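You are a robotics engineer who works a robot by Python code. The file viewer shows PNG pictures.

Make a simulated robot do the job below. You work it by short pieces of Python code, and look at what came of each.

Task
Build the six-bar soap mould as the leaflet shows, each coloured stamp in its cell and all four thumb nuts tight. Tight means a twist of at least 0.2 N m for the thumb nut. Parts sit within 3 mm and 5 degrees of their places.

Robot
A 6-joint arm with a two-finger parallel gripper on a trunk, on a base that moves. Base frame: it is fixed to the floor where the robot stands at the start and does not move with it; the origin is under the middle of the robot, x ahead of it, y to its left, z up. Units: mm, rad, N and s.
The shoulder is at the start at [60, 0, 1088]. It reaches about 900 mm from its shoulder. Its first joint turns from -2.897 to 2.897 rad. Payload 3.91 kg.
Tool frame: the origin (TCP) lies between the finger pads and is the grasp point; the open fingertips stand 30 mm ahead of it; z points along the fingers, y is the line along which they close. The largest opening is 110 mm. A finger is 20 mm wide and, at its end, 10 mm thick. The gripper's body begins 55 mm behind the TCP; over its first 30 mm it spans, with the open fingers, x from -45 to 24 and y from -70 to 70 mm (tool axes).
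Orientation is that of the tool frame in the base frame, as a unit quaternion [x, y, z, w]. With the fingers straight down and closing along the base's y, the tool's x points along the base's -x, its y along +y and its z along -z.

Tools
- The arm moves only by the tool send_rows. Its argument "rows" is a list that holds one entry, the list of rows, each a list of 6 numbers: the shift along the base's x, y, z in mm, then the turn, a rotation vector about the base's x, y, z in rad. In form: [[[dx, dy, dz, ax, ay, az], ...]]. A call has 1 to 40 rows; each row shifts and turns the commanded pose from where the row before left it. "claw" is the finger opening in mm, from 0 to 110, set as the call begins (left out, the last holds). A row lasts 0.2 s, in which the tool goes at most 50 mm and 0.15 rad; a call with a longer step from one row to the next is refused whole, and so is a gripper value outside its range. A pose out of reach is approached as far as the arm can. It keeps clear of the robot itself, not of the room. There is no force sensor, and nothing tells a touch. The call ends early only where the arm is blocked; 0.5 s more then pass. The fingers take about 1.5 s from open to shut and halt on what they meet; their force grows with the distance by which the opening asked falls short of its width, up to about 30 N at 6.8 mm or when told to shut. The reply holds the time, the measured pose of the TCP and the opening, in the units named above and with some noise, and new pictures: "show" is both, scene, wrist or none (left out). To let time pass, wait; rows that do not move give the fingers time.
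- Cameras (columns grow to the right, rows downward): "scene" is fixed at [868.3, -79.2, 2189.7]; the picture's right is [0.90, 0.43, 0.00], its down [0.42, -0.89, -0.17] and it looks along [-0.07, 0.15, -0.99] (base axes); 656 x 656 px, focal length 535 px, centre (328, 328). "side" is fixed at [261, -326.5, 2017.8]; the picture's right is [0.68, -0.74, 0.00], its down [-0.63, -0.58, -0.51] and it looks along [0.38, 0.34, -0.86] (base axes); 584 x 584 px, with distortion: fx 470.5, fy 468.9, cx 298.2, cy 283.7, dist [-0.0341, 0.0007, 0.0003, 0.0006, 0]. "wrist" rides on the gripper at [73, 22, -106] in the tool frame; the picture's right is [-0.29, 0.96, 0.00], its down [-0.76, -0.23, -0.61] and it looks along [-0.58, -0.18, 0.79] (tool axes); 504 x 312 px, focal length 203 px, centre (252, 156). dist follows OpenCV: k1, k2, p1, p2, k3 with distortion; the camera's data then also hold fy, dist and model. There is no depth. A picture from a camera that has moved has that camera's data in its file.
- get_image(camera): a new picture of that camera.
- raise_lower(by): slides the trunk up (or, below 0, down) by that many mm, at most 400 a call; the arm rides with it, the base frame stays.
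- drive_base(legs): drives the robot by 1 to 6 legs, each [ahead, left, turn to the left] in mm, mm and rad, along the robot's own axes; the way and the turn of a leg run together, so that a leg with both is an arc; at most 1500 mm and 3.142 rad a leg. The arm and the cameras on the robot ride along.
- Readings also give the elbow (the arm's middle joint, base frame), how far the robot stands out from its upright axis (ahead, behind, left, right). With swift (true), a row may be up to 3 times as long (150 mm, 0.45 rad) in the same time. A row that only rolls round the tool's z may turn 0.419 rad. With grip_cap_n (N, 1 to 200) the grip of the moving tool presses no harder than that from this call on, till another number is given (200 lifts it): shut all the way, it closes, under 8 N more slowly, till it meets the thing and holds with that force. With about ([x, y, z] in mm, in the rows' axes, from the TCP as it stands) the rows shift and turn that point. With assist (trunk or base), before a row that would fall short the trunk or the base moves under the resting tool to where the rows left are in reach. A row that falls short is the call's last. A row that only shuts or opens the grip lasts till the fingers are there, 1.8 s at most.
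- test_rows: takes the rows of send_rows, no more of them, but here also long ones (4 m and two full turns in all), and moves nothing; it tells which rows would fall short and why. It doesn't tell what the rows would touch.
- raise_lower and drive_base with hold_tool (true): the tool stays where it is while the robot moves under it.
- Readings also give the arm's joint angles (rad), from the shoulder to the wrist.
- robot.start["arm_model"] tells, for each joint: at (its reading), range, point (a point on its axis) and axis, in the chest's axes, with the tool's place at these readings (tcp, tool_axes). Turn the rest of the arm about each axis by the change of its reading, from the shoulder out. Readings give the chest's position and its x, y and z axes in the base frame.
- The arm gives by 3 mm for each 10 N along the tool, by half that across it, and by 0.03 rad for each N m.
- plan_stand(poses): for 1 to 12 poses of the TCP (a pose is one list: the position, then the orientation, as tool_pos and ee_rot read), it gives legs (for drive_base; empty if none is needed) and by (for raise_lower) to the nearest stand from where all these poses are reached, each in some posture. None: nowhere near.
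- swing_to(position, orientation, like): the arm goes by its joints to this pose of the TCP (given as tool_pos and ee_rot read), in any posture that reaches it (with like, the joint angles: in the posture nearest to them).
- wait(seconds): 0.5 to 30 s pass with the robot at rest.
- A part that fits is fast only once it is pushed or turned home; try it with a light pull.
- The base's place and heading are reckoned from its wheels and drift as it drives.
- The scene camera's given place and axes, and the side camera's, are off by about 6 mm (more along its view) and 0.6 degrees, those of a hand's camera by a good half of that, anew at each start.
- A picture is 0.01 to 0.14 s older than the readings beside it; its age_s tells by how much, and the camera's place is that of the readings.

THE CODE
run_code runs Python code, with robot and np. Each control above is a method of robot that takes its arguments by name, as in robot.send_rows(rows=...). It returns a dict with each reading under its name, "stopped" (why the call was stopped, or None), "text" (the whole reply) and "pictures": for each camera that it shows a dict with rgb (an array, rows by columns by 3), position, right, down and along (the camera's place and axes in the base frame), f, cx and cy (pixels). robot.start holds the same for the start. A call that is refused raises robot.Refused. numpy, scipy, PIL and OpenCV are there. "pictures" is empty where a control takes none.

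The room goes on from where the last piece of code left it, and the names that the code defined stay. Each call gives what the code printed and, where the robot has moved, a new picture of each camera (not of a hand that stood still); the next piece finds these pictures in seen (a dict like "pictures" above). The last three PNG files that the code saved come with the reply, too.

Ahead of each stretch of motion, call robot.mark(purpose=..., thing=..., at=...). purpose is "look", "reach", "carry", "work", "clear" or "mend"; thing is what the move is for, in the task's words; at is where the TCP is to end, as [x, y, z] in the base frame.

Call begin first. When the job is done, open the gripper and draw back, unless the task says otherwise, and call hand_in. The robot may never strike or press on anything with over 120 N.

Request:
begin()

```text
The code runs in /workdir/runs/start0.
clock: 0.0
tool_pos: [293.7, -185.6, 1239.4]
ee_rot: [0.0, 1.0, 0.001, 0.0]
finger_gap: 110.1
joint angles: [0.672, -0.026, 0.0, 1.527, 0.0, 1.641, -0.672]
elbow: [29.5, 24.1, 1450.7]
trunk travel left (down, up): [-528.0, 62.0]
robot x, y, heading: [1.0, 1.1, 0.001]
stands out: [348.0, 296.0, 296.0, 296.0]
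chest position: [-1.1, 0.4, 1087.4]
chest axes: [[1.0, 0.0, 0.0], [0.0, 1.0, -0.0002], [0.0, 0.0002, 1.0]]
at 0 s; pictures: scene, wrist, side
```

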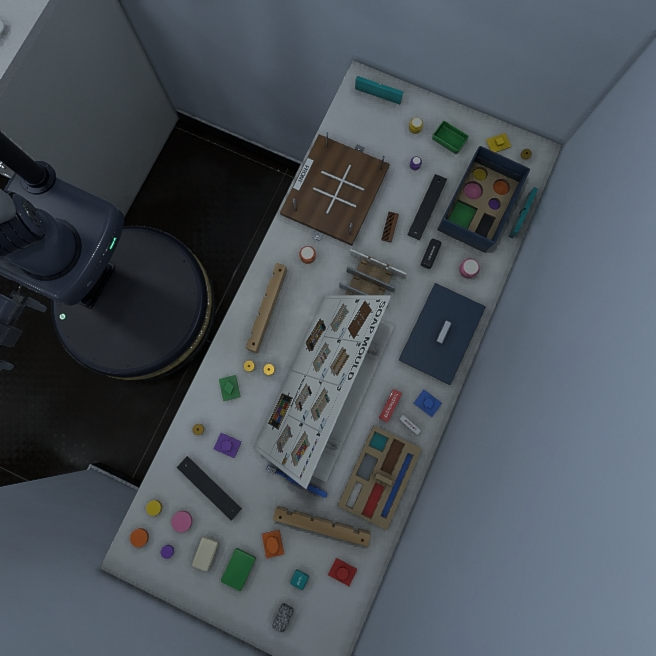

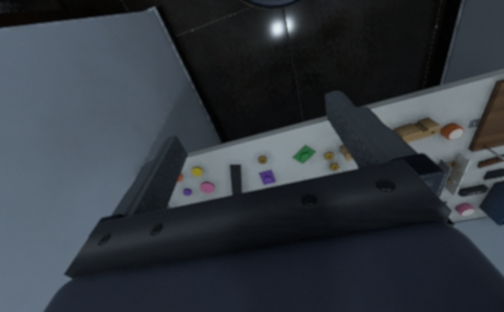

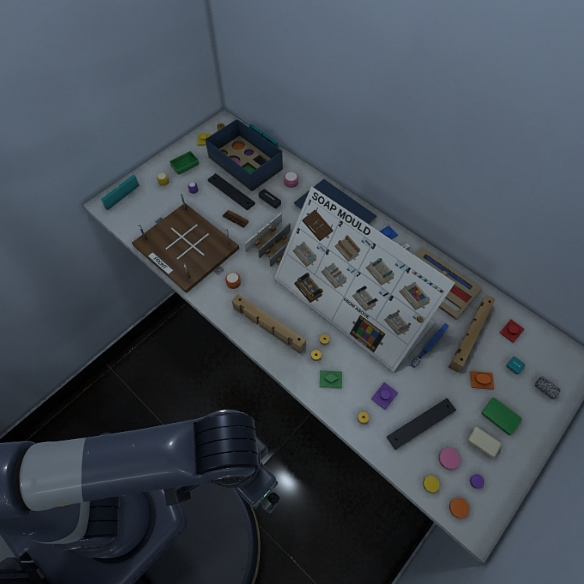

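```python
import cv2, os, json
from PIL import Image
print(robot.start.keys())
for k,v in robot.start.items():
    if k!='pictures': print(k, v)
P=robot.start['pictures']
for c in P:
    print(c,{k:(v if k!='rgb' else v.shape) for k,v in P[c].items()})
def crop(img,x0,y0,x1,y1,s,name,interp=cv2.INTER_CUBIC,gain=1.0):
    im=img[y0:y1,x0:x1]
    im=cv2.resize(im,None,fx=s,fy=s,interpolation=interp)
    im=np.clip(im.astype(float)*gain,0,255).astype(np.uint8)
    Image.fromarray(im).save(name)
crop(P['side']['rgb'],265,175,465,380,5,'a.png',gain=1.4)
crop(P['scene']['rgb'],240,280,420,500,5,'b.png',gain=1.4)
print(os.getcwd(), os.listdir('.'))
```

```text
dict_keys(['stopped', 'text', 'clock', 'tool_pos', 'ee_rot', 'finger_gap', 'joint angles', 'elbow', 'trunk travel left (down, up)', 'robot x, y, heading', 'stands out', 'chest position', 'chest axes', 'pictures', 'arm_model'])
stopped None
text clock: 0.0
tool_pos: [293.7, -185.6, 1239.4]
ee_rot: [0.0, 1.0, 0.001, 0.0]
finger_gap: 110.1
joint angles: [0.672, -0.026, 0.0, 1.527, 0.0, 1.641, -0.672]
elbow: [29.5, 24.1, 1450.7]
trunk travel left (down, up): [-528.0, 62.0]
robot x, y, heading: [1.0, 1.1, 0.001]
stands out: [348.0, 296.0, 296.0, 296.0]
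chest position: [-1.1, 0.4, 1087.4]
chest axes: [[1.0, 0.0, 0.0], [0.0, 1.0, -0.0002], [0.0, 0.0002, 1.0]]
clock 0.0
tool_pos [293.7, -185.6, 1239.4]
ee_rot [0.0, 1.0, 0.001, 0.0]
finger_gap 110.1
joint angles [0.672, -0.026, 0.0, 1.527, 0.0, 1.641, -0.672]
elbow [29.5, 24.1, 1450.7]
trunk travel left (down, up) [-528.0, 62.0]
robot x, y, heading [1.0, 1.1, 0.001]
stands out [348.0, 296.0, 296.0, 296.0]
chest position [-1.1, 0.4, 1087.4]
chest axes [[1.0, 0.0, 0.0], [0.0, 1.0, -0.0002], [0.0, 0.0002, 1.0]]
arm_model {'at': [0.67143, -0.02531, 0.0, 1.52716, 0.0, 1.63974, -0.6716], 'range': [[-2.86234, 2.86234], [-1.46608, 2.05949], [0.0, 0.0], [0.03491, 2.6529], [-2.86234, 2.86234], [-2.00713, 2.00713], [-3.00197, 3.00197]], 'point': [[60.0, -0.2, -165.5], [60.0, -0.2, 0.2], [57.8, 1.5, 109.3], [29.3, 24.1, 363.3], [114.9, -43.9, 340.8], [293.3, -185.7, 356.5], [293.3, -185.7, 286.5]], 'axis': [[0.0, 0.0002, -1.0], [0.6222, 0.7829, 0.0002], [0.0, 0.0, 0.0], [0.6222, 0.7829, 0.0002], [0.781, -0.6207, 0.0688], [0.6222, 0.7829, 0.0001], [-0.0001, 0.0002, -1.0]], 'slides': [False, False, False, False, False, False, False], 'tcp': [293.3, -185.7, 151.5], 'tool_axes': [[-1.0, -0.0001, 0.0001], [-0.0001, 1.0, 0.0002], [-0.0001, 0.0002, -1.0]]}
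scene {'position': array([ 868.3,  -79.2, 2189.7]), 'right': array([0.9026, 0.4304, 0.    ]), 'down': array([ 0.4242, -0.8896, -0.1691]), 'along': array([-0.0728,  0.1526, -0.9856]), 'f': 535.3, 'cx': 328.0, 'cy': 328.0, 'age_s': 0.024, 'rgb': (656, 656, 3)}
wrist {'position': array([ 220.9, -162.5, 1344.1]), 'right': array([2.906e-01, 9.568e-01, 7.000e-04]), 'down': array([ 0.7598, -0.2312,  0.6076]), 'along': array([ 0.5816, -0.1761, -0.7942]), 'f': 203.0, 'cx': 252.0, 'cy': 156.0, 'age_s': 0.035, 'rgb': (312, 504, 3)}
side {'position': array([ 261. , -326.5, 2017.8]), 'right': array([ 0.6752, -0.7376,  0.    ]), 'down': array([-0.6346, -0.5809, -0.5097]), 'along': array([ 0.376 ,  0.3442, -0.8603]), 'f': 470.5, 'cx': 298.2, 'cy': 283.7, 'fy': 468.9, 'dist': array([-0.0341,  0.0007,  0.0003,  0.0006,  0.    ]), 'model': 'radial', 'age_s': 0.012, 'rgb': (584, 584, 3)}
/workdir/runs/start0 ['now.json', '.link', '.new', 'a.png', '.mark', '.shown', 'printed.txt', 'pics', 'b.png']
at 0 s; pictures: a.png, b.png
```

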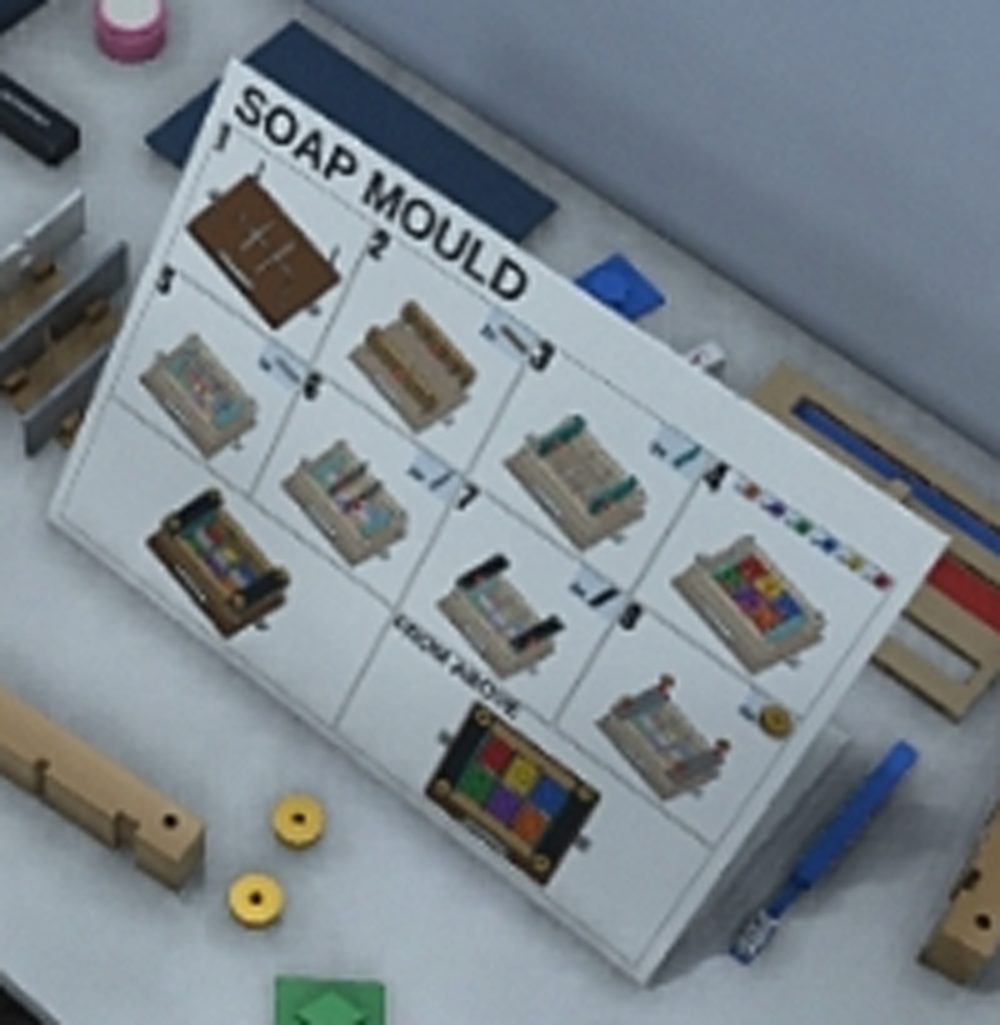

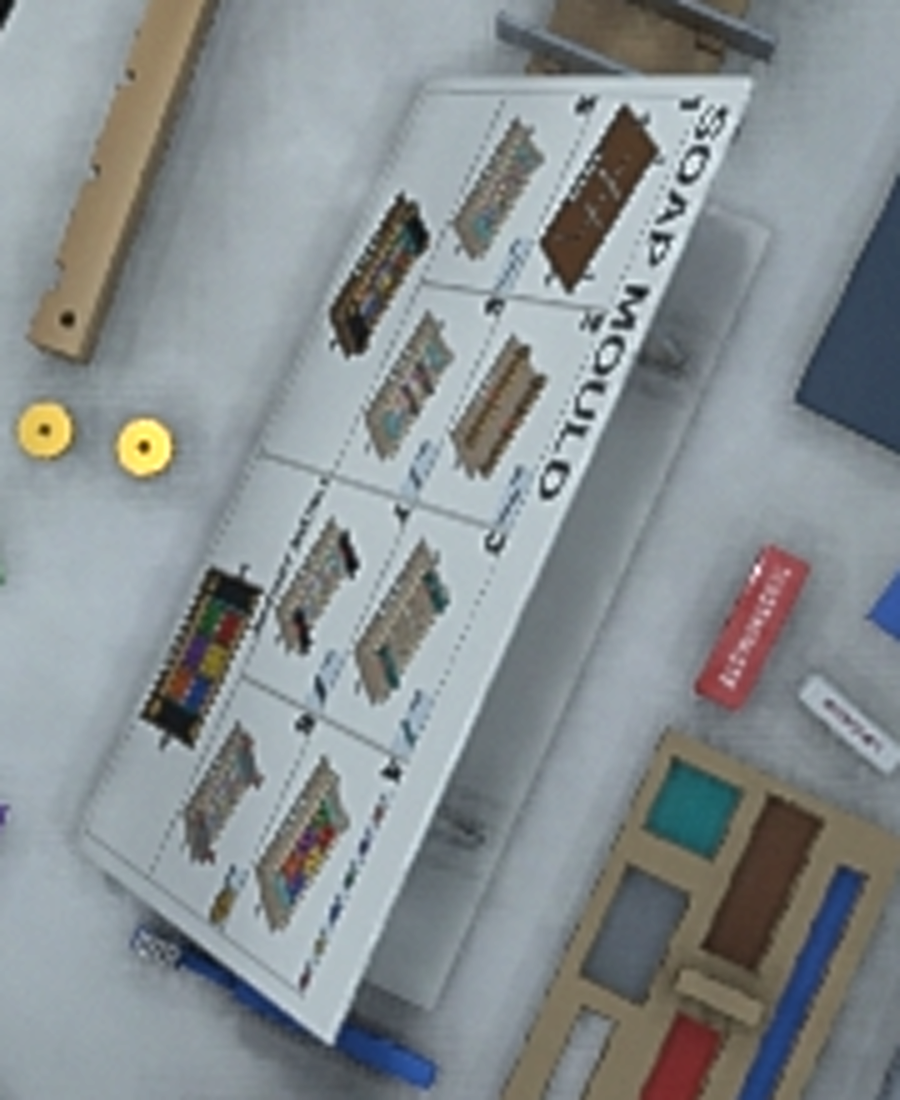

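```python
def avg(cam,n=10):
    ims=[];p=None
    for i in range(n):
        r=robot.get_image(camera=cam)
        p=r['pictures'][cam]
        ims.append(p['rgb'].astype(np.float32))
    p=dict(p); p['rgb']=np.mean(ims,0); p['std']=np.std(ims,0).mean()
    return p
S0=avg('scene',12); D0=avg('side',12)
print(S0['std'],D0['std'])
def crop(img,x0,y0,x1,y1,s,name,interp=cv2.INTER_LANCZOS4,gain=1.0,gamma=1.0):
    im=img[y0:y1,x0:x1].astype(np.float32)
    im=cv2.resize(im,None,fx=s,fy=s,interpolation=interp)
    im=255*np.clip(im*gain/255,0,1)**gamma
    Image.fromarray(im.astype(np.uint8)).save(name)
crop(S0['rgb'],270,50,560,310,4,'a.png',gain=1.3,gamma=.8)
crop(S0['rgb'],100,400,440,656,3.5,'b.png',gain=1.3,gamma=.8)
crop(D0['rgb'],80,100,330,320,5,'c.png',gain=1.3,gamma=.8)
```

```text
0.7164835 0.7163319
at 0 s; pictures: a.png, b.png, c.png
```

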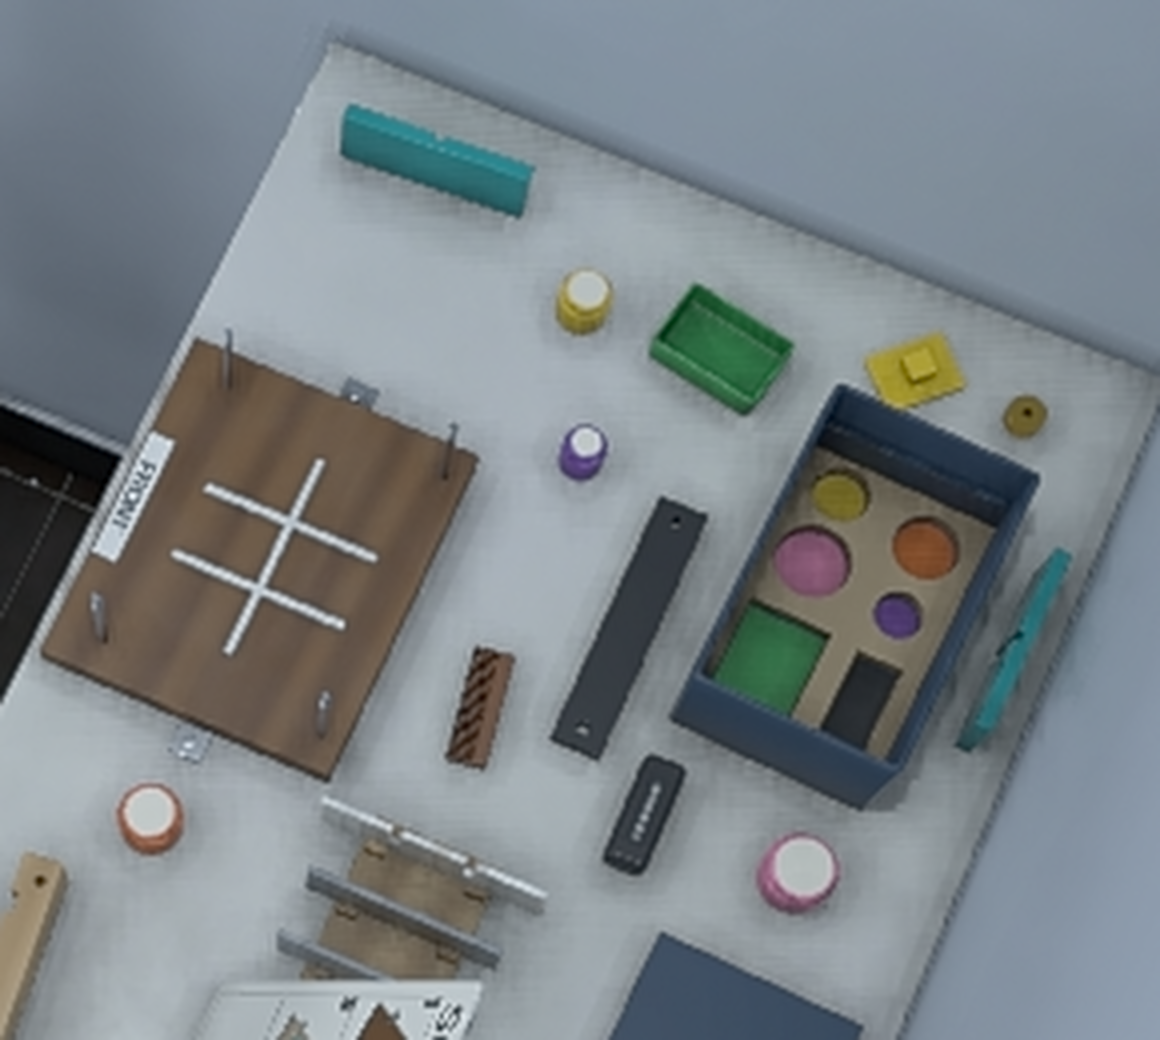

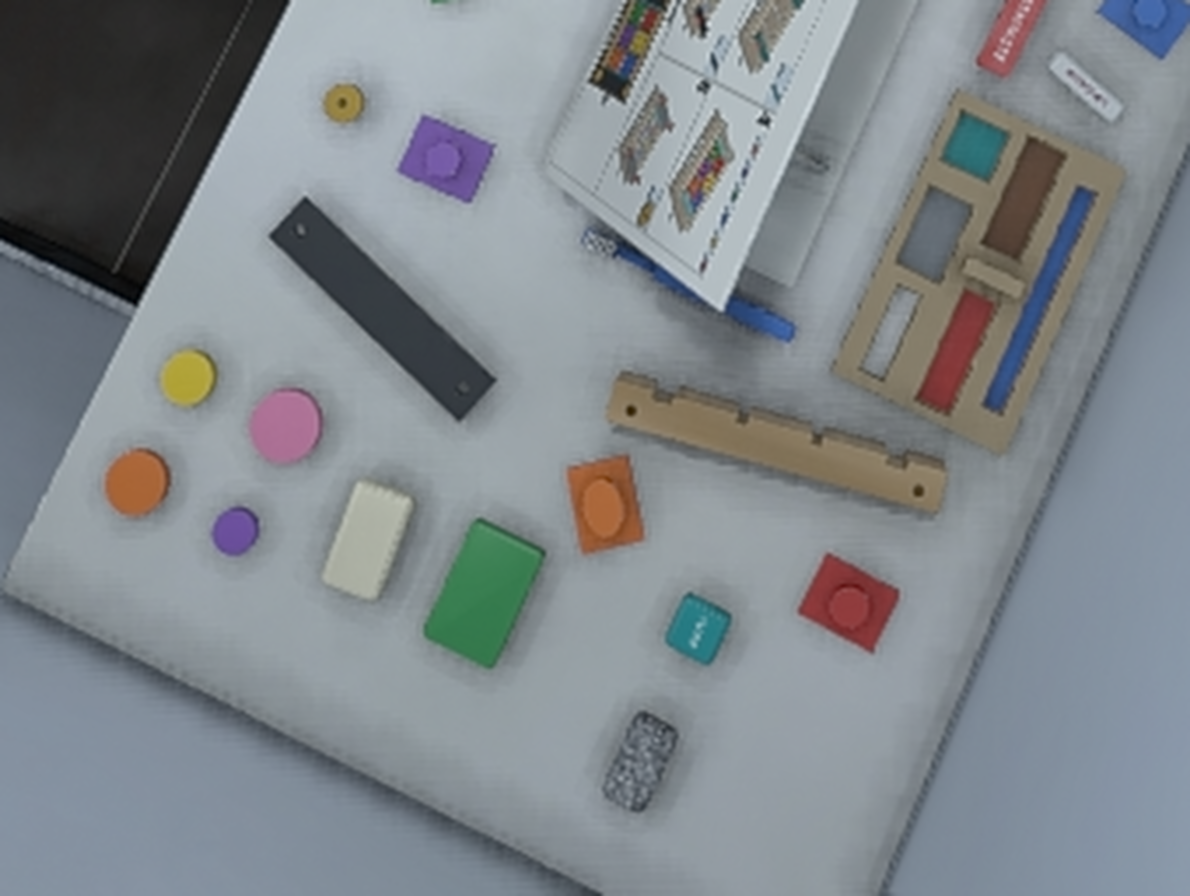

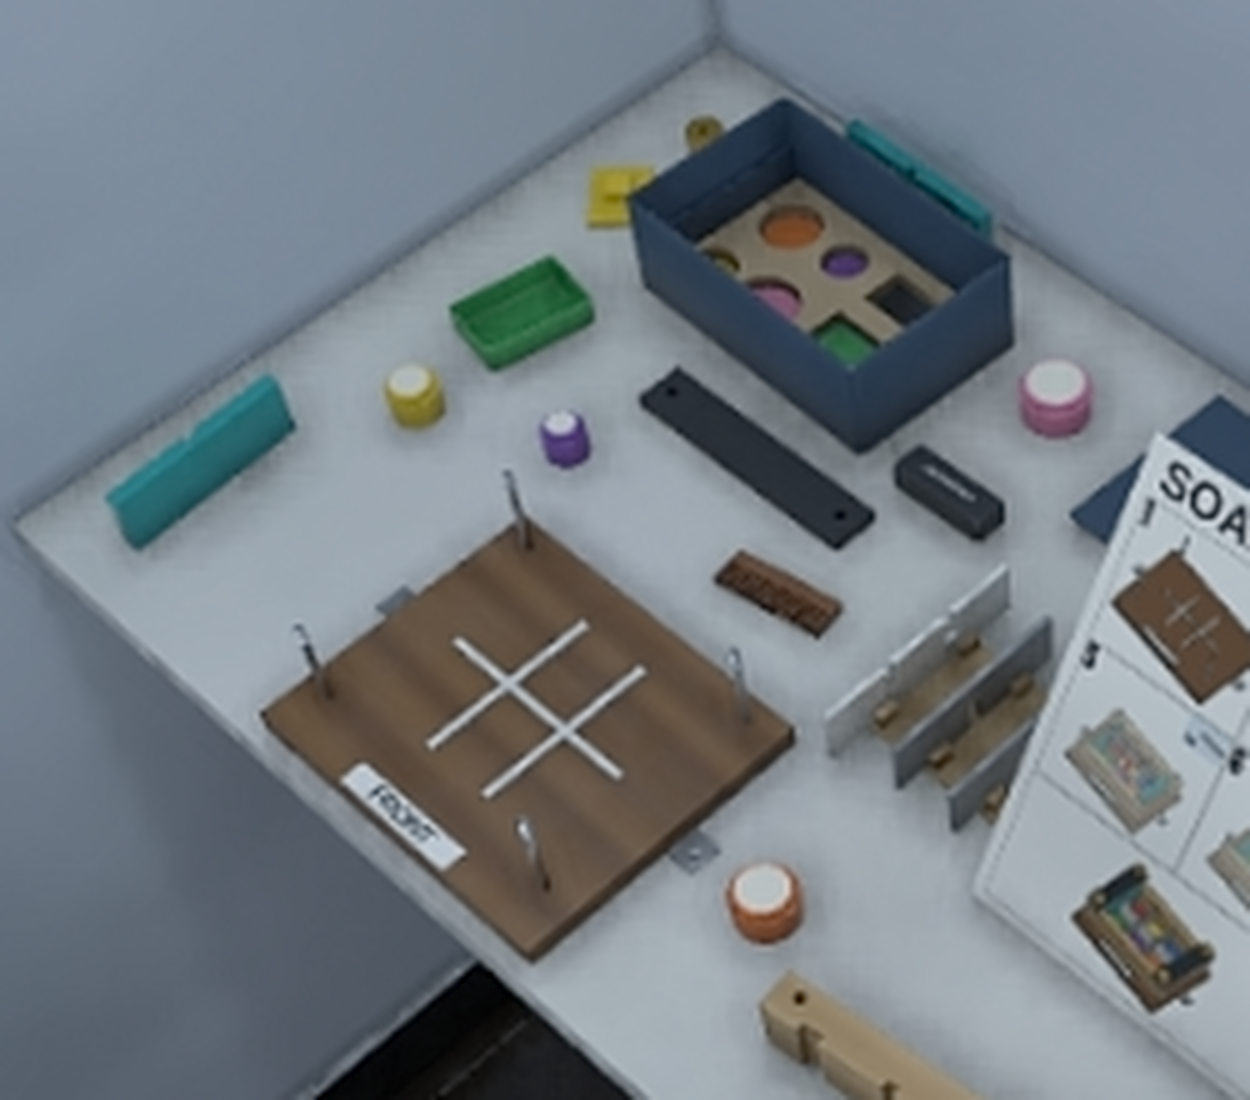

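```python
def gcrop(img,x0,y0,x1,y1,s,name,gain=1.3,gamma=.8,step=10):
    im=img[y0:y1,x0:x1].astype(np.float32)
    im=cv2.resize(im,None,fx=s,fy=s,interpolation=cv2.INTER_CUBIC)
    im=(255*np.clip(im*gain/255,0,1)**gamma).astype(np.uint8).copy()
    for x in range((x0+step-1)//step*step,x1,step):
        X=int((x-x0+0.5)*s); cv2.line(im,(X,0),(X,8),(255,255,0),1); cv2.putText(im,str(x),(X-12,20),0,0.4,(255,255,0),1)
    for y in range((y0+step-1)//step*step,y1,step):
        Y=int((y-y0+0.5)*s); cv2.line(im,(0,Y),(8,Y),(255,255,0),1); cv2.putText(im,str(y),(10,Y+4),0,0.4,(255,255,0),1)
    if name: Image.fromarray(im).save(name)
    return im
gcrop(S0['rgb'],275,125,415,305,7,'a.png')
gcrop(D0['rgb'],125,185,305,305,7,'b.png')
gcrop(D0['rgb'],220,280,584,530,3.5,'c.png',step=20)
```

```text
at 0 s; pictures: a.png, b.png, c.png
```

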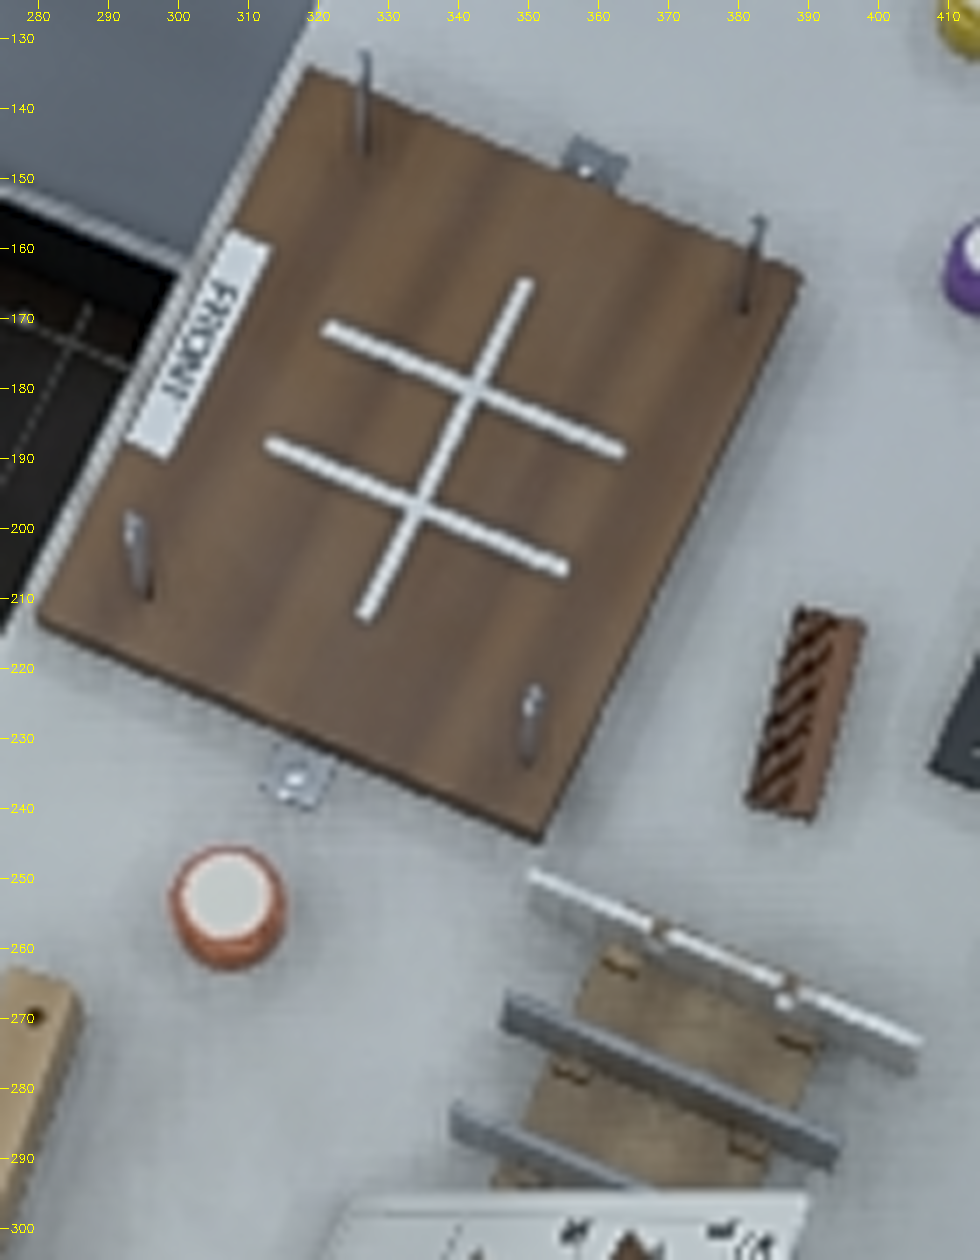

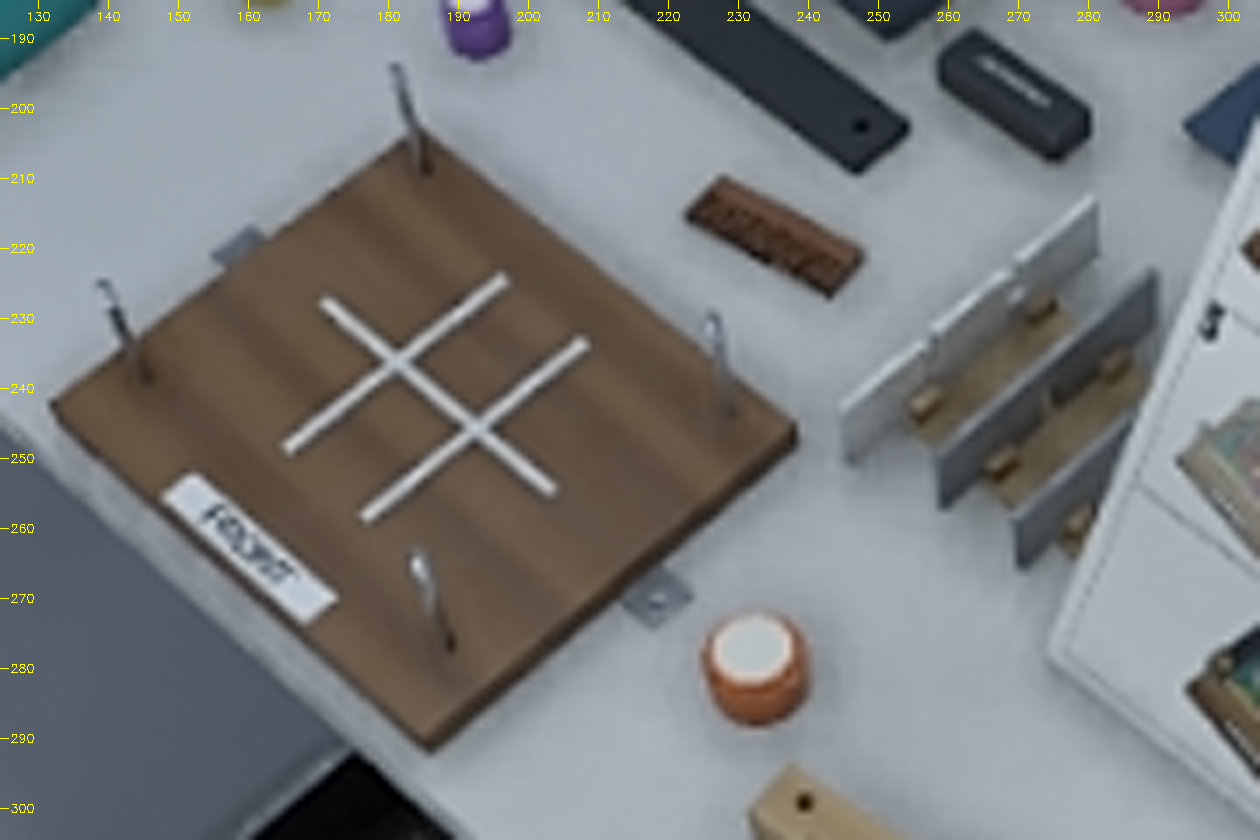

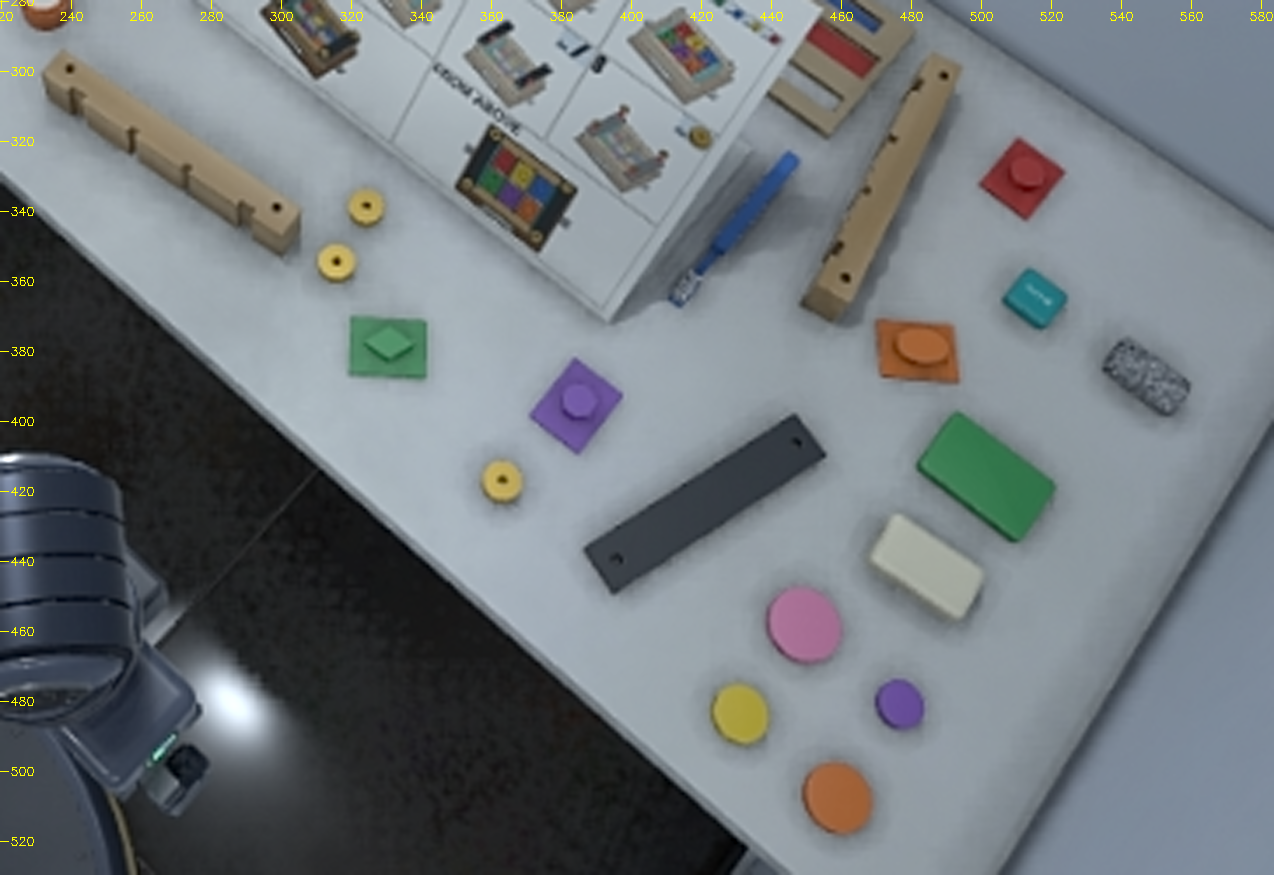

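```python
from scipy.spatial.transform import Rotation as Rot
from scipy.optimize import least_squares
np.set_printoptions(precision=2,suppress=True,linewidth=160)
class Cam:
    def __init__(s,p):
        s.p=np.array(p['position'],float); 
        R=np.array([p['right'],p['down'],p['along']],float)
        U,_,Vt=np.linalg.svd(R); s.R=U@Vt
        s.fx=p['f']; s.fy=p.get('fy',p['f']); s.cx=p['cx']; s.cy=p['cy']
        s.d=np.array(p.get('dist',np.zeros(5)),float)
    def copy(s):
        import copy; return copy.deepcopy(s)
    def adj(s,x):
        c=s.copy(); c.p=s.p+np.array(x[:3]); c.R=s.R@Rot.from_rotvec(x[3:6]).as_matrix().T; return c
    def proj(s,X):
        X=np.asarray(X,float); q=(X-s.p)@s.R.T
        x=q[...,0]/q[...,2]; y=q[...,1]/q[...,2]
        k1,k2,p1,p2,k3=s.d; r2=x*x+y*y; f=1+k1*r2+k2*r2**2+k3*r2**3
        xd=x*f+2*p1*x*y+p2*(r2+2*x*x); yd=y*f+p1*(r2+2*y*y)+2*p2*x*y
        return np.stack([s.fx*xd+s.cx,s.fy*yd+s.cy],-1)
    def ray(s,uv):
        uv=np.asarray(uv,float); xd=(uv[...,0]-s.cx)/s.fx; yd=(uv[...,1]-s.cy)/s.fy
        x,y=xd.copy(),yd.copy(); k1,k2,p1,p2,k3=s.d
        for i in range(8):
            r2=x*x+y*y; f=1+k1*r2+k2*r2**2+k3*r2**3
            x=(xd-(2*p1*x*y+p2*(r2+2*x*x)))/f; y=(yd-(p1*(r2+2*y*y)+2*p2*x*y))/f
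        d=np.stack([x,y,np.ones_like(x)],-1)@s.R
        return d/np.linalg.norm(d,axis=-1,keepdims=True)
    def onz(s,uv,z):
        d=s.ray(uv); t=(z-s.p[2])/d[...,2]; return s.p+d*t[...,None]
def tri(obs):
    A=np.zeros((3,3));b=np.zeros(3)
    for c,uv in obs:
        d=c.ray(uv); M=np.eye(3)-np.outer(d,d); A+=M; b+=M@c.p
    X=np.linalg.solve(A,b)
    return X,[np.round(c.proj(X)-uv,2) for c,uv in obs]
CS=Cam(S0); CD=Cam(D0)
a=lambda X,Y:(275+X/7,125+Y/7); b=lambda X,Y:(125+X/7,185+Y/7)
c_=lambda X,Y:(220+X/3.5,280+Y/3.5); sb=lambda X,Y:(100+X/3.5,400+Y/3.5)
sa=lambda X,Y:(270+X/4,50+Y/4); dc=lambda X,Y:(80+X/5,100+Y/5)
corr={
'cross1':(a(478,389),b(397,360)),
'cross2':(a(421,507),b(476,428)),
'l1':(a(527,280),b(322,299)),'l2':(a(362,618),b(555,493)),
'l3':(a(324,327),b(285,449)),'l4':(a(625,454),b(507,277)),
'l5':(a(266,442),b(362,519)),'l6':(a(568,571),b(587,342)),
'bFL':(a(308,66),b(50,404)),'bBR':(a(541,832),b(797,425)),'bFR':(a(38,615),b(428,738)),
'sFLt':(a(366,52),b(103,283)),'sBLt':(a(760,217),b(395,65)),'sFRt':(a(133,514),b(417,551)),'sBRt':(a(534,686),b(711,314)),
'sFLb':(a(365,156),b(148,380)),'sBLb':(a(743,313),b(427,172)),'sFRb':(a(148,598),b(451,649)),'sBRb':(a(527,765),b(731,415)),
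'screw':(a(295,779),b(657,597)),
'orjar':(a(226,894),b(751,650)),
'w1h1':(a(36,1016),b(805,802)),
'w1h2':((240+68/5,280+319/5),c_(277,208)),
'n1':((240+45/5,280+430/5),c_(337,262)),'n2':((240+144/5,280+447/5),c_(367,206)),
'n3':(sb(343,103),c_(503,480)),
'w2h1':(sb(631,410),c_(846,278)),'w2h2':(sb(918,491),c_(944,76)),
'b1h1':(sb(301,230),c_(617,559)),'b1h2':(sb(463,387),c_(797,442)),
'ylid':(sb(188,377),c_(740,712)),'olid':(sb(136,482),c_(839,797)),'plid':(sb(286,426),c_(805,624)),'vlid':(sb(235,531),c_(901,703)),
'red':(sb(849,607),c_(1027,172)),'orange':(sb(602,508),c_(923,344)),'purple':(sb(442,160),c_(580,400)),
'b2h1':(sa(676,521),dc(672,392)),'b2h2':(sa(583,729),dc(840,515)),
'n4':(sa(1027,412),dc(704,130)),'yjar':(sa(588,289),dc(408,381)),'vjar':(sa(586,441),dc(561,424)),'pjar':(sa(803,868),dc(1056,382)),
'tcorner':(sa(330,45),dc(14,522)),
}
for k,(u,v) in corr.items():
    X,e=tri([(CS,np.array(u)),(CD,np.array(v))]); print(k,X,e)
```

```text
cross1 [641.06 488.95 890.78] [array([-0.02, -0.46]), array([0.36, 0.16])]
cross2 [641.37 439.26 887.9 ] [array([-0.02, -0.42]), array([0.34, 0.15])]
l1 [639.43 534.67 894.22] [array([-0.04, -0.68]), array([0.53, 0.24])]
l2 [640.99 389.78 889.44] [array([-0.  , -0.11]), array([0.09, 0.04])]
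l3 [579.16 486.43 892.33] [array([-0.05, -0.7 ]), array([0.57, 0.24])]
l4 [701.32 487.87 892.05] [array([-0.01, -0.15]), array([0.11, 0.05])]
l5 [578.91 437.46 889.58] [array([-0.04, -0.65]), array([0.53, 0.22])]
l6 [701.63 437.8  890.56] [array([0.  , 0.05]), array([-0.04, -0.02])]
bFL [527.6  579.82 889.63] [array([-0.08, -0.87]), array([0.71, 0.31])]
bBR [734.5  344.87 884.03] [array([0.01, 0.29]), array([-0.23, -0.1 ])]
bFR [530.91 343.36 880.69] [array([-0.03, -0.4 ]), array([0.35, 0.14])]
sFLt [562.56 557.54 959.29] [array([-0.05, -0.57]), array([0.45, 0.21])]
sBLt [716.27 557.27 963.1 ] [array([-0.  , -0.04]), array([0.03, 0.01])]
sFRt [564.28 365.69 957.09] [array([-0.01, -0.2 ]), array([0.16, 0.07])]
sBRt [717.97 366.75 958.17] [array([0.01, 0.54]), array([-0.43, -0.19])]
sFLb [562.9  555.43 892.91] [array([-0.1 , -1.22]), array([0.98, 0.43])]
sBLb [716.92 558.41 890.65] [array([-0.02, -0.45]), array([0.34, 0.16])]
sFRb [564.48 366.95 881.86] [array([-0.04, -0.67]), array([0.56, 0.23])]
sBRb [718.73 366.24 886.46] [array([-0.01, -0.27]), array([0.21, 0.09])]
screw [641.68 330.86 869.98] [array([-0.02, -0.54]), array([0.44, 0.18])]
orjar [642.39 273.19 891.79] [array([-0.  , -0.03]), array([0.03, 0.01])]
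w1h1 [603.93 199.73 907.01] [array([-0.  , -0.03]), array([0.03, 0.01])]
w1h2 [626.97   6.5  900.28] [array([-0.01,  0.41]), array([-0.36, -0.13])]
n1 [635.59 -45.96 866.89] [array([-0.02,  0.51]), array([-0.46, -0.16])]
n2 [684.14 -32.88 869.35] [array([-0.03,  0.69]), array([-0.6 , -0.22])]
n3 [ 592.72 -238.15  861.41] [array([-0.09,  0.75]), array([-0.71, -0.26])]
w2h1 [ 865.5  -331.38  893.98] [array([-0.27,  1.96]), array([-1.72, -0.51])]
w2h2 [1058.25 -296.18  896.92] [array([-0.23,  2.41]), array([-1.97, -0.49])]
b1h1 [ 605.18 -329.14  852.29] [array([-0.18,  1.09]), array([-1.04, -0.38])]
b1h2 [ 755.24 -374.03  857.45] [array([-0.3,  1.8]), array([-1.65, -0.55])]
ylid [ 580.66 -449.55  849.56] [array([-0.23,  1.07]), array([-1.05, -0.41])]
olid [ 581.18 -526.85  846.8 ] [array([-0.38,  1.49]), array([-1.49, -0.6 ])]
plid [ 656.75 -449.57  849.78] [array([-0.29,  1.38]), array([-1.32, -0.48])]
vlid [ 657.41 -525.47  848.11] [array([-0.39,  1.62]), array([-1.58, -0.59])]
red [1052.55 -388.14  862.04] [array([-0.26,  2.28]), array([-1.9 , -0.47])]
orange [ 875.68 -401.8   864.23] [array([-0.3 ,  1.92]), array([-1.7 , -0.51])]
purple [ 673.54 -242.96  865.29] [array([-0.12,  0.97]), array([-0.89, -0.31])]
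b2h1 [865.12 595.96 886.54] [array([-0.  ,  0.53]), array([-0.38, -0.18])]
b2h2 [867.69 442.79 883.28] [array([0.  , 0.33]), array([-0.25, -0.11])]
n4 [1041.16  756.65  896.47] [array([-0.05,  1.03]), array([-0.67, -0.36])]
yjar [748.27 711.56 904.91] [array([-0.01, -0.27]), array([0.19, 0.1 ])]
vjar [790.65 613.44 903.19] [array([0.  , 0.25]), array([-0.18, -0.09])]
pjar [1028.82  410.14  900.72] [array([-0.02,  1.07]), array([-0.76, -0.33])]
tcorner [514.51 815.58 886.3 ] [array([-0.15, -1.73]), array([1.33, 0.63])]
at 0 s; pictures: none, as the robot has not moved
```

```python
W0=avg('wrist',8)
level=[['cross1','cross2','l1','l2','l3','l4','l5','l6','bFL','bBR','bFR','sFLb','sBLb','sFRb','sBRb'],['sFLt','sBLt','sFRt','sBRt'],['w1h1','w1h2','w2h1','w2h2'],['n1','n2','n3','n4'],['b1h1','b1h2','b2h1','b2h2'],['red','orange','purple'],['ylid','olid','plid','vlid']]
names=list(corr)
X0=np.array([tri([(CS,np.array(corr[k][0])),(CD,np.array(corr[k][1]))])[0] for k in names])
def res(x):
    cs=CS.adj(x[:6]); cd=CD.adj(x[6:12]); X=x[12:].reshape(-1,3)
    r=[(cs.proj(X)-np.array([corr[k][0] for k in names])).ravel()/0.3,(cd.proj(X)-np.array([corr[k][1] for k in names])).ravel()/0.3]
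    for g in level:
        z=np.array([X[names.index(k),2] for k in g]); r.append((z-z.mean())/0.2)
    r+= [x[:3]/5,x[3:6]/0.007,x[6:9]/5,x[9:12]/0.007]
    return np.concatenate(r)
s=least_squares(res,np.r_[np.zeros(12),X0.ravel()],loss='soft_l1',x_scale='jac')
print(s.x[:3],s.x[3:6]*57.3,s.x[6:9],s.x[9:12]*57.3,s.cost)
CS1=CS.adj(s.x[:6]); CD1=CD.adj(s.x[6:12]); PT=dict(zip(names,s.x[12:].reshape(-1,3)))
for k in names: print(k,PT[k],CS1.proj(PT[k])-corr[k][0],CD1.proj(PT[k])-corr[k][1])
gcrop(S0['rgb'],0,100,260,520,3,'a.png',gain=2,gamma=.7,step=20)
gcrop(D0['rgb'],0,380,320,584,3.5,'b.png',gain=2,gamma=.7,step=20)
gcrop(W0['rgb'],0,0,504,312,2.5,'c.png',gain=1.6,gamma=.7,step=20)
```

```text
[ 0.49 -6.22  4.64] [-0.06  0.77 -0.05] [-0.49  6.22 -4.64] [-0.3  -0.17  0.57] 24.18821030798437
cross1 [627.09 476.19 907.9 ] [ 0.04 -0.03] [0.02 0.07]
cross2 [627.5  425.87 907.89] [-0.07 -0.08] [ 0.11 -0.04]
l1 [625.34 522.95 907.91] [ 0.14 -0.12] [0.07 0.36]
l2 [627.28 377.98 907.92] [0.21 0.13] [-0.23  0.18]
l3 [566.01 474.28 907.92] [0.23 0.02] [-0.08  0.31]
l4 [686.59 475.95 907.91] [0.09 0.02] [-0.05  0.11]
l5 [565.96 424.68 907.91] [ 0.14 -0.02] [-0.02  0.21]
l6 [686.94 425.94 907.91] [0.1  0.11] [-0.16  0.07]
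bFL [515.02 564.94 907.89] [-0.12  0.15] [-0.1 -0.3]
bBR [719.14 331.99 907.88] [-0.19  0.04] [ 0.02 -0.33]
bFR [519.5  328.53 907.88] [-0.18  0.17] [-0.1  -0.46]
sFLt [549.87 544.27 975.1 ] [-0.11  0.24] [-0.17 -0.42]
sBLt [701.71 546.47 975.11] [-0.02  0.08] [-0.08 -0.08]
sFRt [551.98 354.03 975.13] [0.15 0.25] [-0.37  0.06]
sBRt [703.48 356.07 975.12] [0.03 0.29] [-0.35 -0.08]
sFLb [549.7  542.6  907.91] [ 0.07 -0.31] [0.24 0.3 ]
sBLb [701.81 544.59 907.88] [-0.2  -0.19] [ 0.36 -0.15]
sFRb [552.12 351.94 907.88] [-0.32 -0.13] [ 0.24 -0.26]
sBRb [703.88 353.62 907.89] [-0.05 -0.31] [0.4  0.04]
screw [628.05 317.91 893.58] [-0.01 -0.34] [0.35 0.11]
orjar [628.93 261.12 916.  ] [0. 0.] [-0. -0.]
w1h1 [591.49 188.37 933.12] [ 0.02 -0.  ] [-0.01  0.03]
w1h2 [614.62  -1.61 933.12] [-0.06 -0.05] [ 0.06 -0.05]
n1 [623.01 -53.01 903.25] [-0.09 -0.02] [ 0.04 -0.09]
n2 [670.4  -39.76 903.26] [0.02 0.01] [-0.02  0.02]
n3 [ 582.08 -239.75  903.27] [ 0.08 -0.03] [0.01 0.08]
w2h1 [ 847.52 -328.44  933.12] [-0.04  0.06] [-0.05 -0.06]
w2h2 [1035.12 -293.46  933.13] [0.06 0.05] [-0.09  0.08]
b1h1 [ 594.41 -327.25  899.44] [-0.21  0.05] [-0.01 -0.22]
b1h2 [ 740.3  -370.2   899.47] [0.1  0.23] [-0.32  0.08]
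ylid [ 571.35 -443.16  898.25] [ 0.13 -0.16] [0.11 0.15]
olid [ 572.22 -516.99  898.24] [0.01 0.09] [-0.09 -0.  ]
plid [ 644.8  -442.8   898.23] [-0.08 -0.06] [ 0.07 -0.06]
vlid [ 645.74 -515.5   898.24] [-0.05  0.02] [-0.01 -0.05]
red [1027.88 -381.87  905.45] [-0.17 -0.05] [ 0.11 -0.24]
orange [ 857.35 -396.47  905.48] [0.11 0.  ] [-0.03  0.13]
purple [ 660.61 -244.    905.48] [ 0.07 -0.09] [0.07 0.1 ]
b2h1 [848.3  584.76 899.46] [-0.02  0.12] [-0.12 -0.1 ]
b2h2 [850.78 431.72 899.47] [ 0.06 -0.2 ] [0.19 0.21]
n4 [1023.44  748.01  903.26] [-0.    0.08] [-0.09 -0.06]
yjar [732.9  700.98 914.28] [0. 0.] [-0. -0.]
vjar [774.84 602.48 915.04] [0.01 0.16] [-0.18 -0.08]
pjar [1009.58  399.78  917.38] [-0.   -0.16] [0.2  0.07]
tcorner [500.75 803.73 895.55] [-0.02 -0.19] [0.2  0.09]
at 0 s; pictures: a.png, b.png, c.png
```

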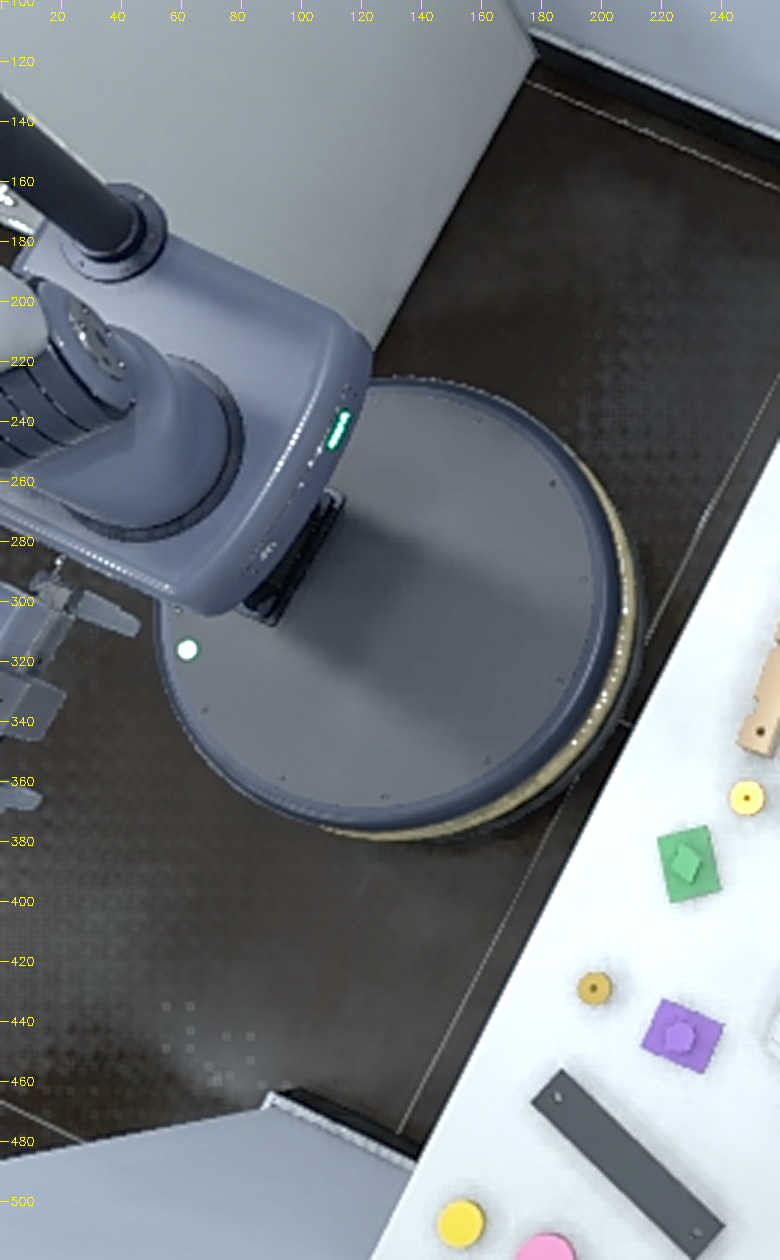

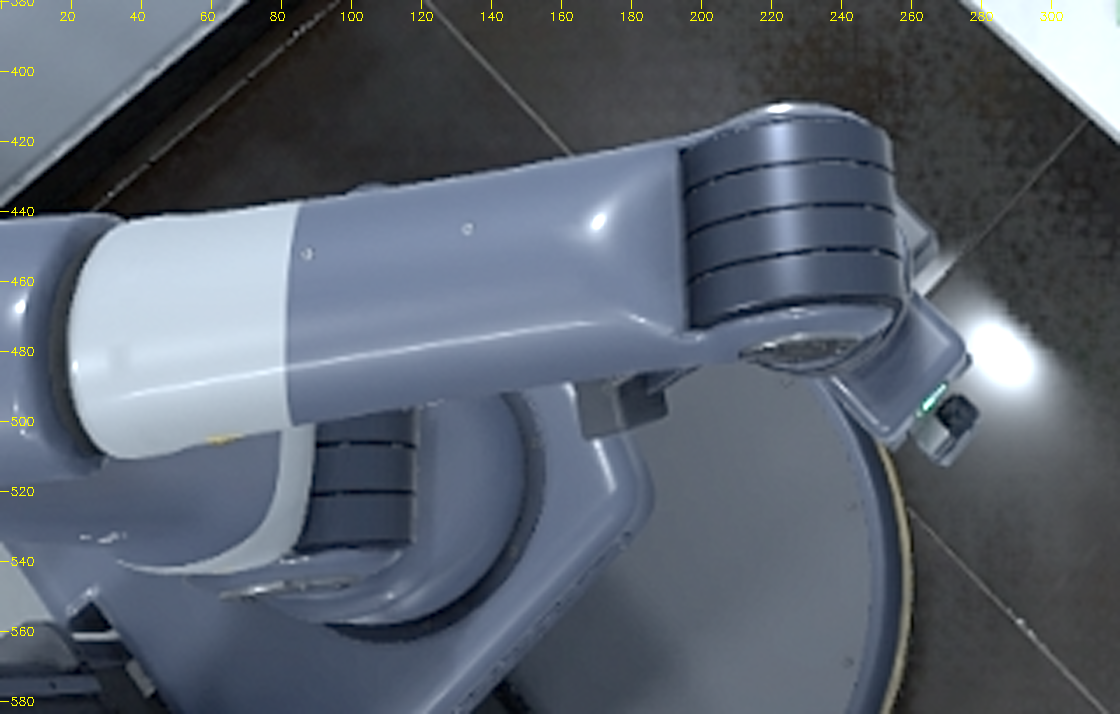

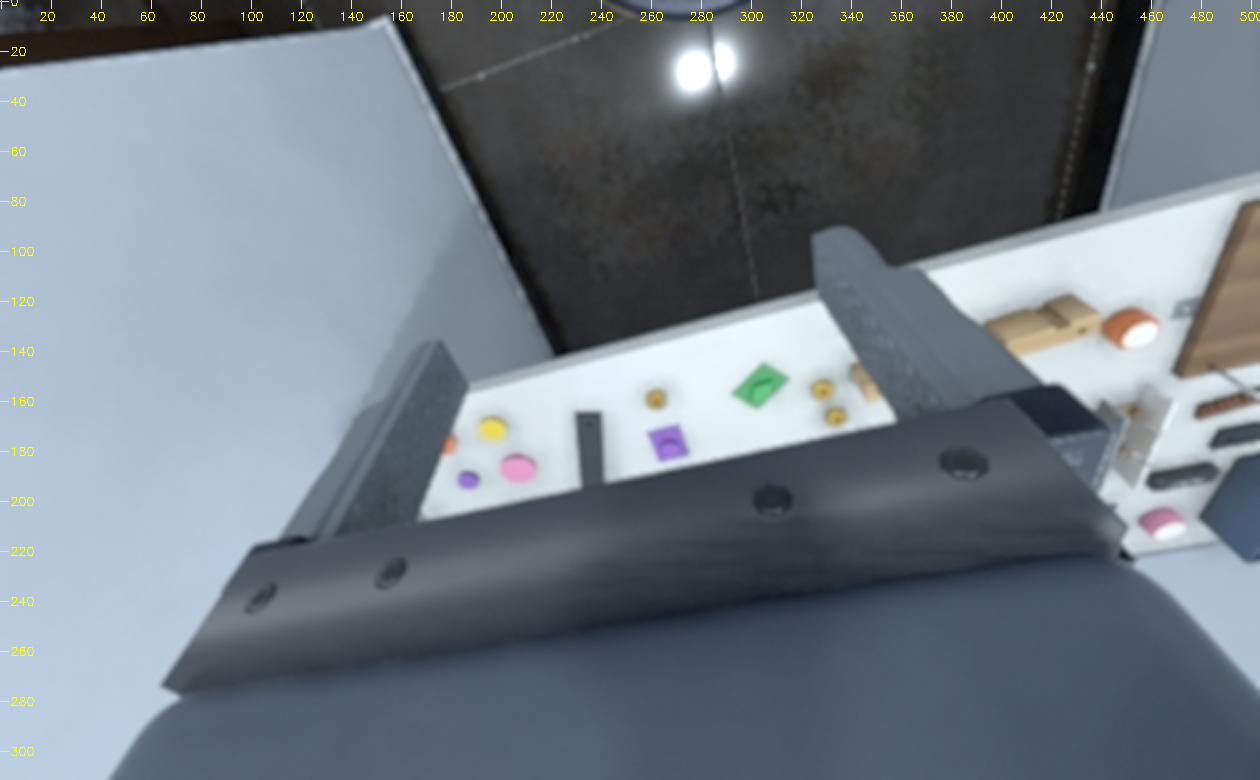

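```python
rs=[robot.get_image(camera='wrist') for i in range(12)]
print(rs[0].keys()); print(rs[0]['text'])
for r in rs:
    p=r['pictures']['wrist']; print(r.get('tool_pos'),r.get('ee_rot'),p['position'],np.round(p['right'],4).tolist(),np.round(p['along'],4).tolist(),r.get('clock'))
print(os.listdir('pics')[:10])
g=lambda X,Y:np.array((X/3,100+Y/3))
for n,uv,z in [('wallR end',g(270,1098),80),('wallR',g(415,1162),80),('cornerL',g(535,55),0),('cab',g(372,350),0),('baseL',g(778,160),0),('chestFL',g(365,345),900),('chestFR',g(215,610),900),('led',g(340,428),900)]:
    print(n,CS1.onz(uv,z))
for n,uv in [('tBL',(563,143)),('tFR',(102,568)),('tR',(272,656)),('tB',(351,656))]:
    print(n,CS1.onz(np.array(uv,float),895))
help(robot.plan_stand)
```

```text
dict_keys(['stopped', 'text', 'taken', 'pictures'])
taken
None None [ 220.9 -162.5 1344.1] [0.2906, 0.9568, 0.0007] [0.5816, -0.1761, -0.7942] None
None None [ 220.9 -162.5 1344.1] [0.2906, 0.9568, 0.0007] [0.5816, -0.1761, -0.7942] None
None None [ 220.9 -162.5 1344.1] [0.2906, 0.9568, 0.0007] [0.5816, -0.1761, -0.7942] None
None None [ 220.9 -162.5 1344.1] [0.2906, 0.9568, 0.0007] [0.5816, -0.1761, -0.7942] None
None None [ 220.9 -162.5 1344.1] [0.2906, 0.9568, 0.0007] [0.5816, -0.1761, -0.7942] None
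None None [ 220.9 -162.5 1344.1] [0.2906, 0.9568, 0.0007] [0.5816, -0.1761, -0.7942] None
None None [ 220.9 -162.5 1344.1] [0.2906, 0.9568, 0.0007] [0.5816, -0.1761, -0.7942] None
None None [ 220.9 -162.5 1344.1] [0.2906, 0.9568, 0.0007] [0.5816, -0.1761, -0.7942] None
None None [ 220.9 -162.5 1344.1] [0.2906, 0.9568, 0.0007] [0.5816, -0.1761, -0.7942] None
None None [ 220.9 -162.5 1344.1] [0.2906, 0.9568, 0.0007] [0.5816, -0.1761, -0.7942] None
None None [ 220.9 -162.5 1344.1] [0.2906, 0.9568, 0.0007] [0.5816, -0.1761, -0.7942] None
None None [ 220.9 -162.5 1344.1] [0.2906, 0.9568, 0.0007] [0.5816, -0.1761, -0.7942] None
['001_scene.png', '025_side.png', '019_side.png', '014_side.png', '029_wrist.png', '034_wrist.json', '032_wrist.json', '033_wrist.json', '040_wrist.png', '009_scene.png']
wallR end [  86.56 -640.68   80.  ]
wallR [ 294.1  -629.55   80.  ]
cornerL [-340.79  828.19    0.  ]
cab [-334.73  316.91    0.  ]
baseL [ 65.41 831.22   0.  ]
chestFL [151.24 153.28 900.  ]
chestFR [ 151.77 -102.88  900.  ]
led [168.34  79.42 900.  ]
tBL [1099.17  819.57  895.  ]
tFR [ 526.76 -612.49  895.  ]
tR [ 961.38 -608.54  895.  ]
tB [1119.82 -532.18  895.  ]
Help on function call in module __main__:

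call(**given)
at 0 s; pictures: none, as the robot has not moved
```

```python
gcrop(W0['rgb'],170,140,360,210,7,'a.png',gain=1.3,gamma=.8)
gcrop(W0['rgb'],380,70,504,230,7,'b.png',gain=1.3,gamma=.8)
def rect(img,cam,z,x0,x1,y0,y1,s,name=None,gain=1.3,gamma=.8,step=50,grid=True):
    # top view: image right = -y, image up = +x
    ys=y1-(np.arange(int((y1-y0)*s))+.5)/s; xs=x1-(np.arange(int((x1-x0)*s))+.5)/s
    Y,X=np.meshgrid(ys,xs); Pw=np.stack([X,Y,np.full_like(X,z)],-1)
    uv=cam.proj(Pw).astype(np.float32)-0.5
    im=cv2.remap(img.astype(np.float32),uv[...,0],uv[...,1],cv2.INTER_CUBIC)
    im=(255*np.clip(im*gain/255,0,1)**gamma).astype(np.uint8).copy()
    if grid:
        for y in range(int(np.ceil(y0/step))*step,int(y1),step):
            u=int((y1-y)*s); cv2.line(im,(u,0),(u,8),(255,255,0),1); cv2.putText(im,str(y),(u-12,20),0,0.4,(255,255,0),1)
        for x in range(int(np.ceil(x0/step))*step,int(x1),step):
            v=int((x1-x)*s); cv2.line(im,(0,v),(8,v),(255,255,0),1); cv2.putText(im,str(x),(10,v+4),0,0.4,(255,255,0),1)
    if name: Image.fromarray(im).save(name)
    return im
rect(S0['rgb'],CS1,895,450,1200,-680,880,1.0,'c.png');
```

```text
at 0 s; pictures: a.png, b.png, c.png
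```

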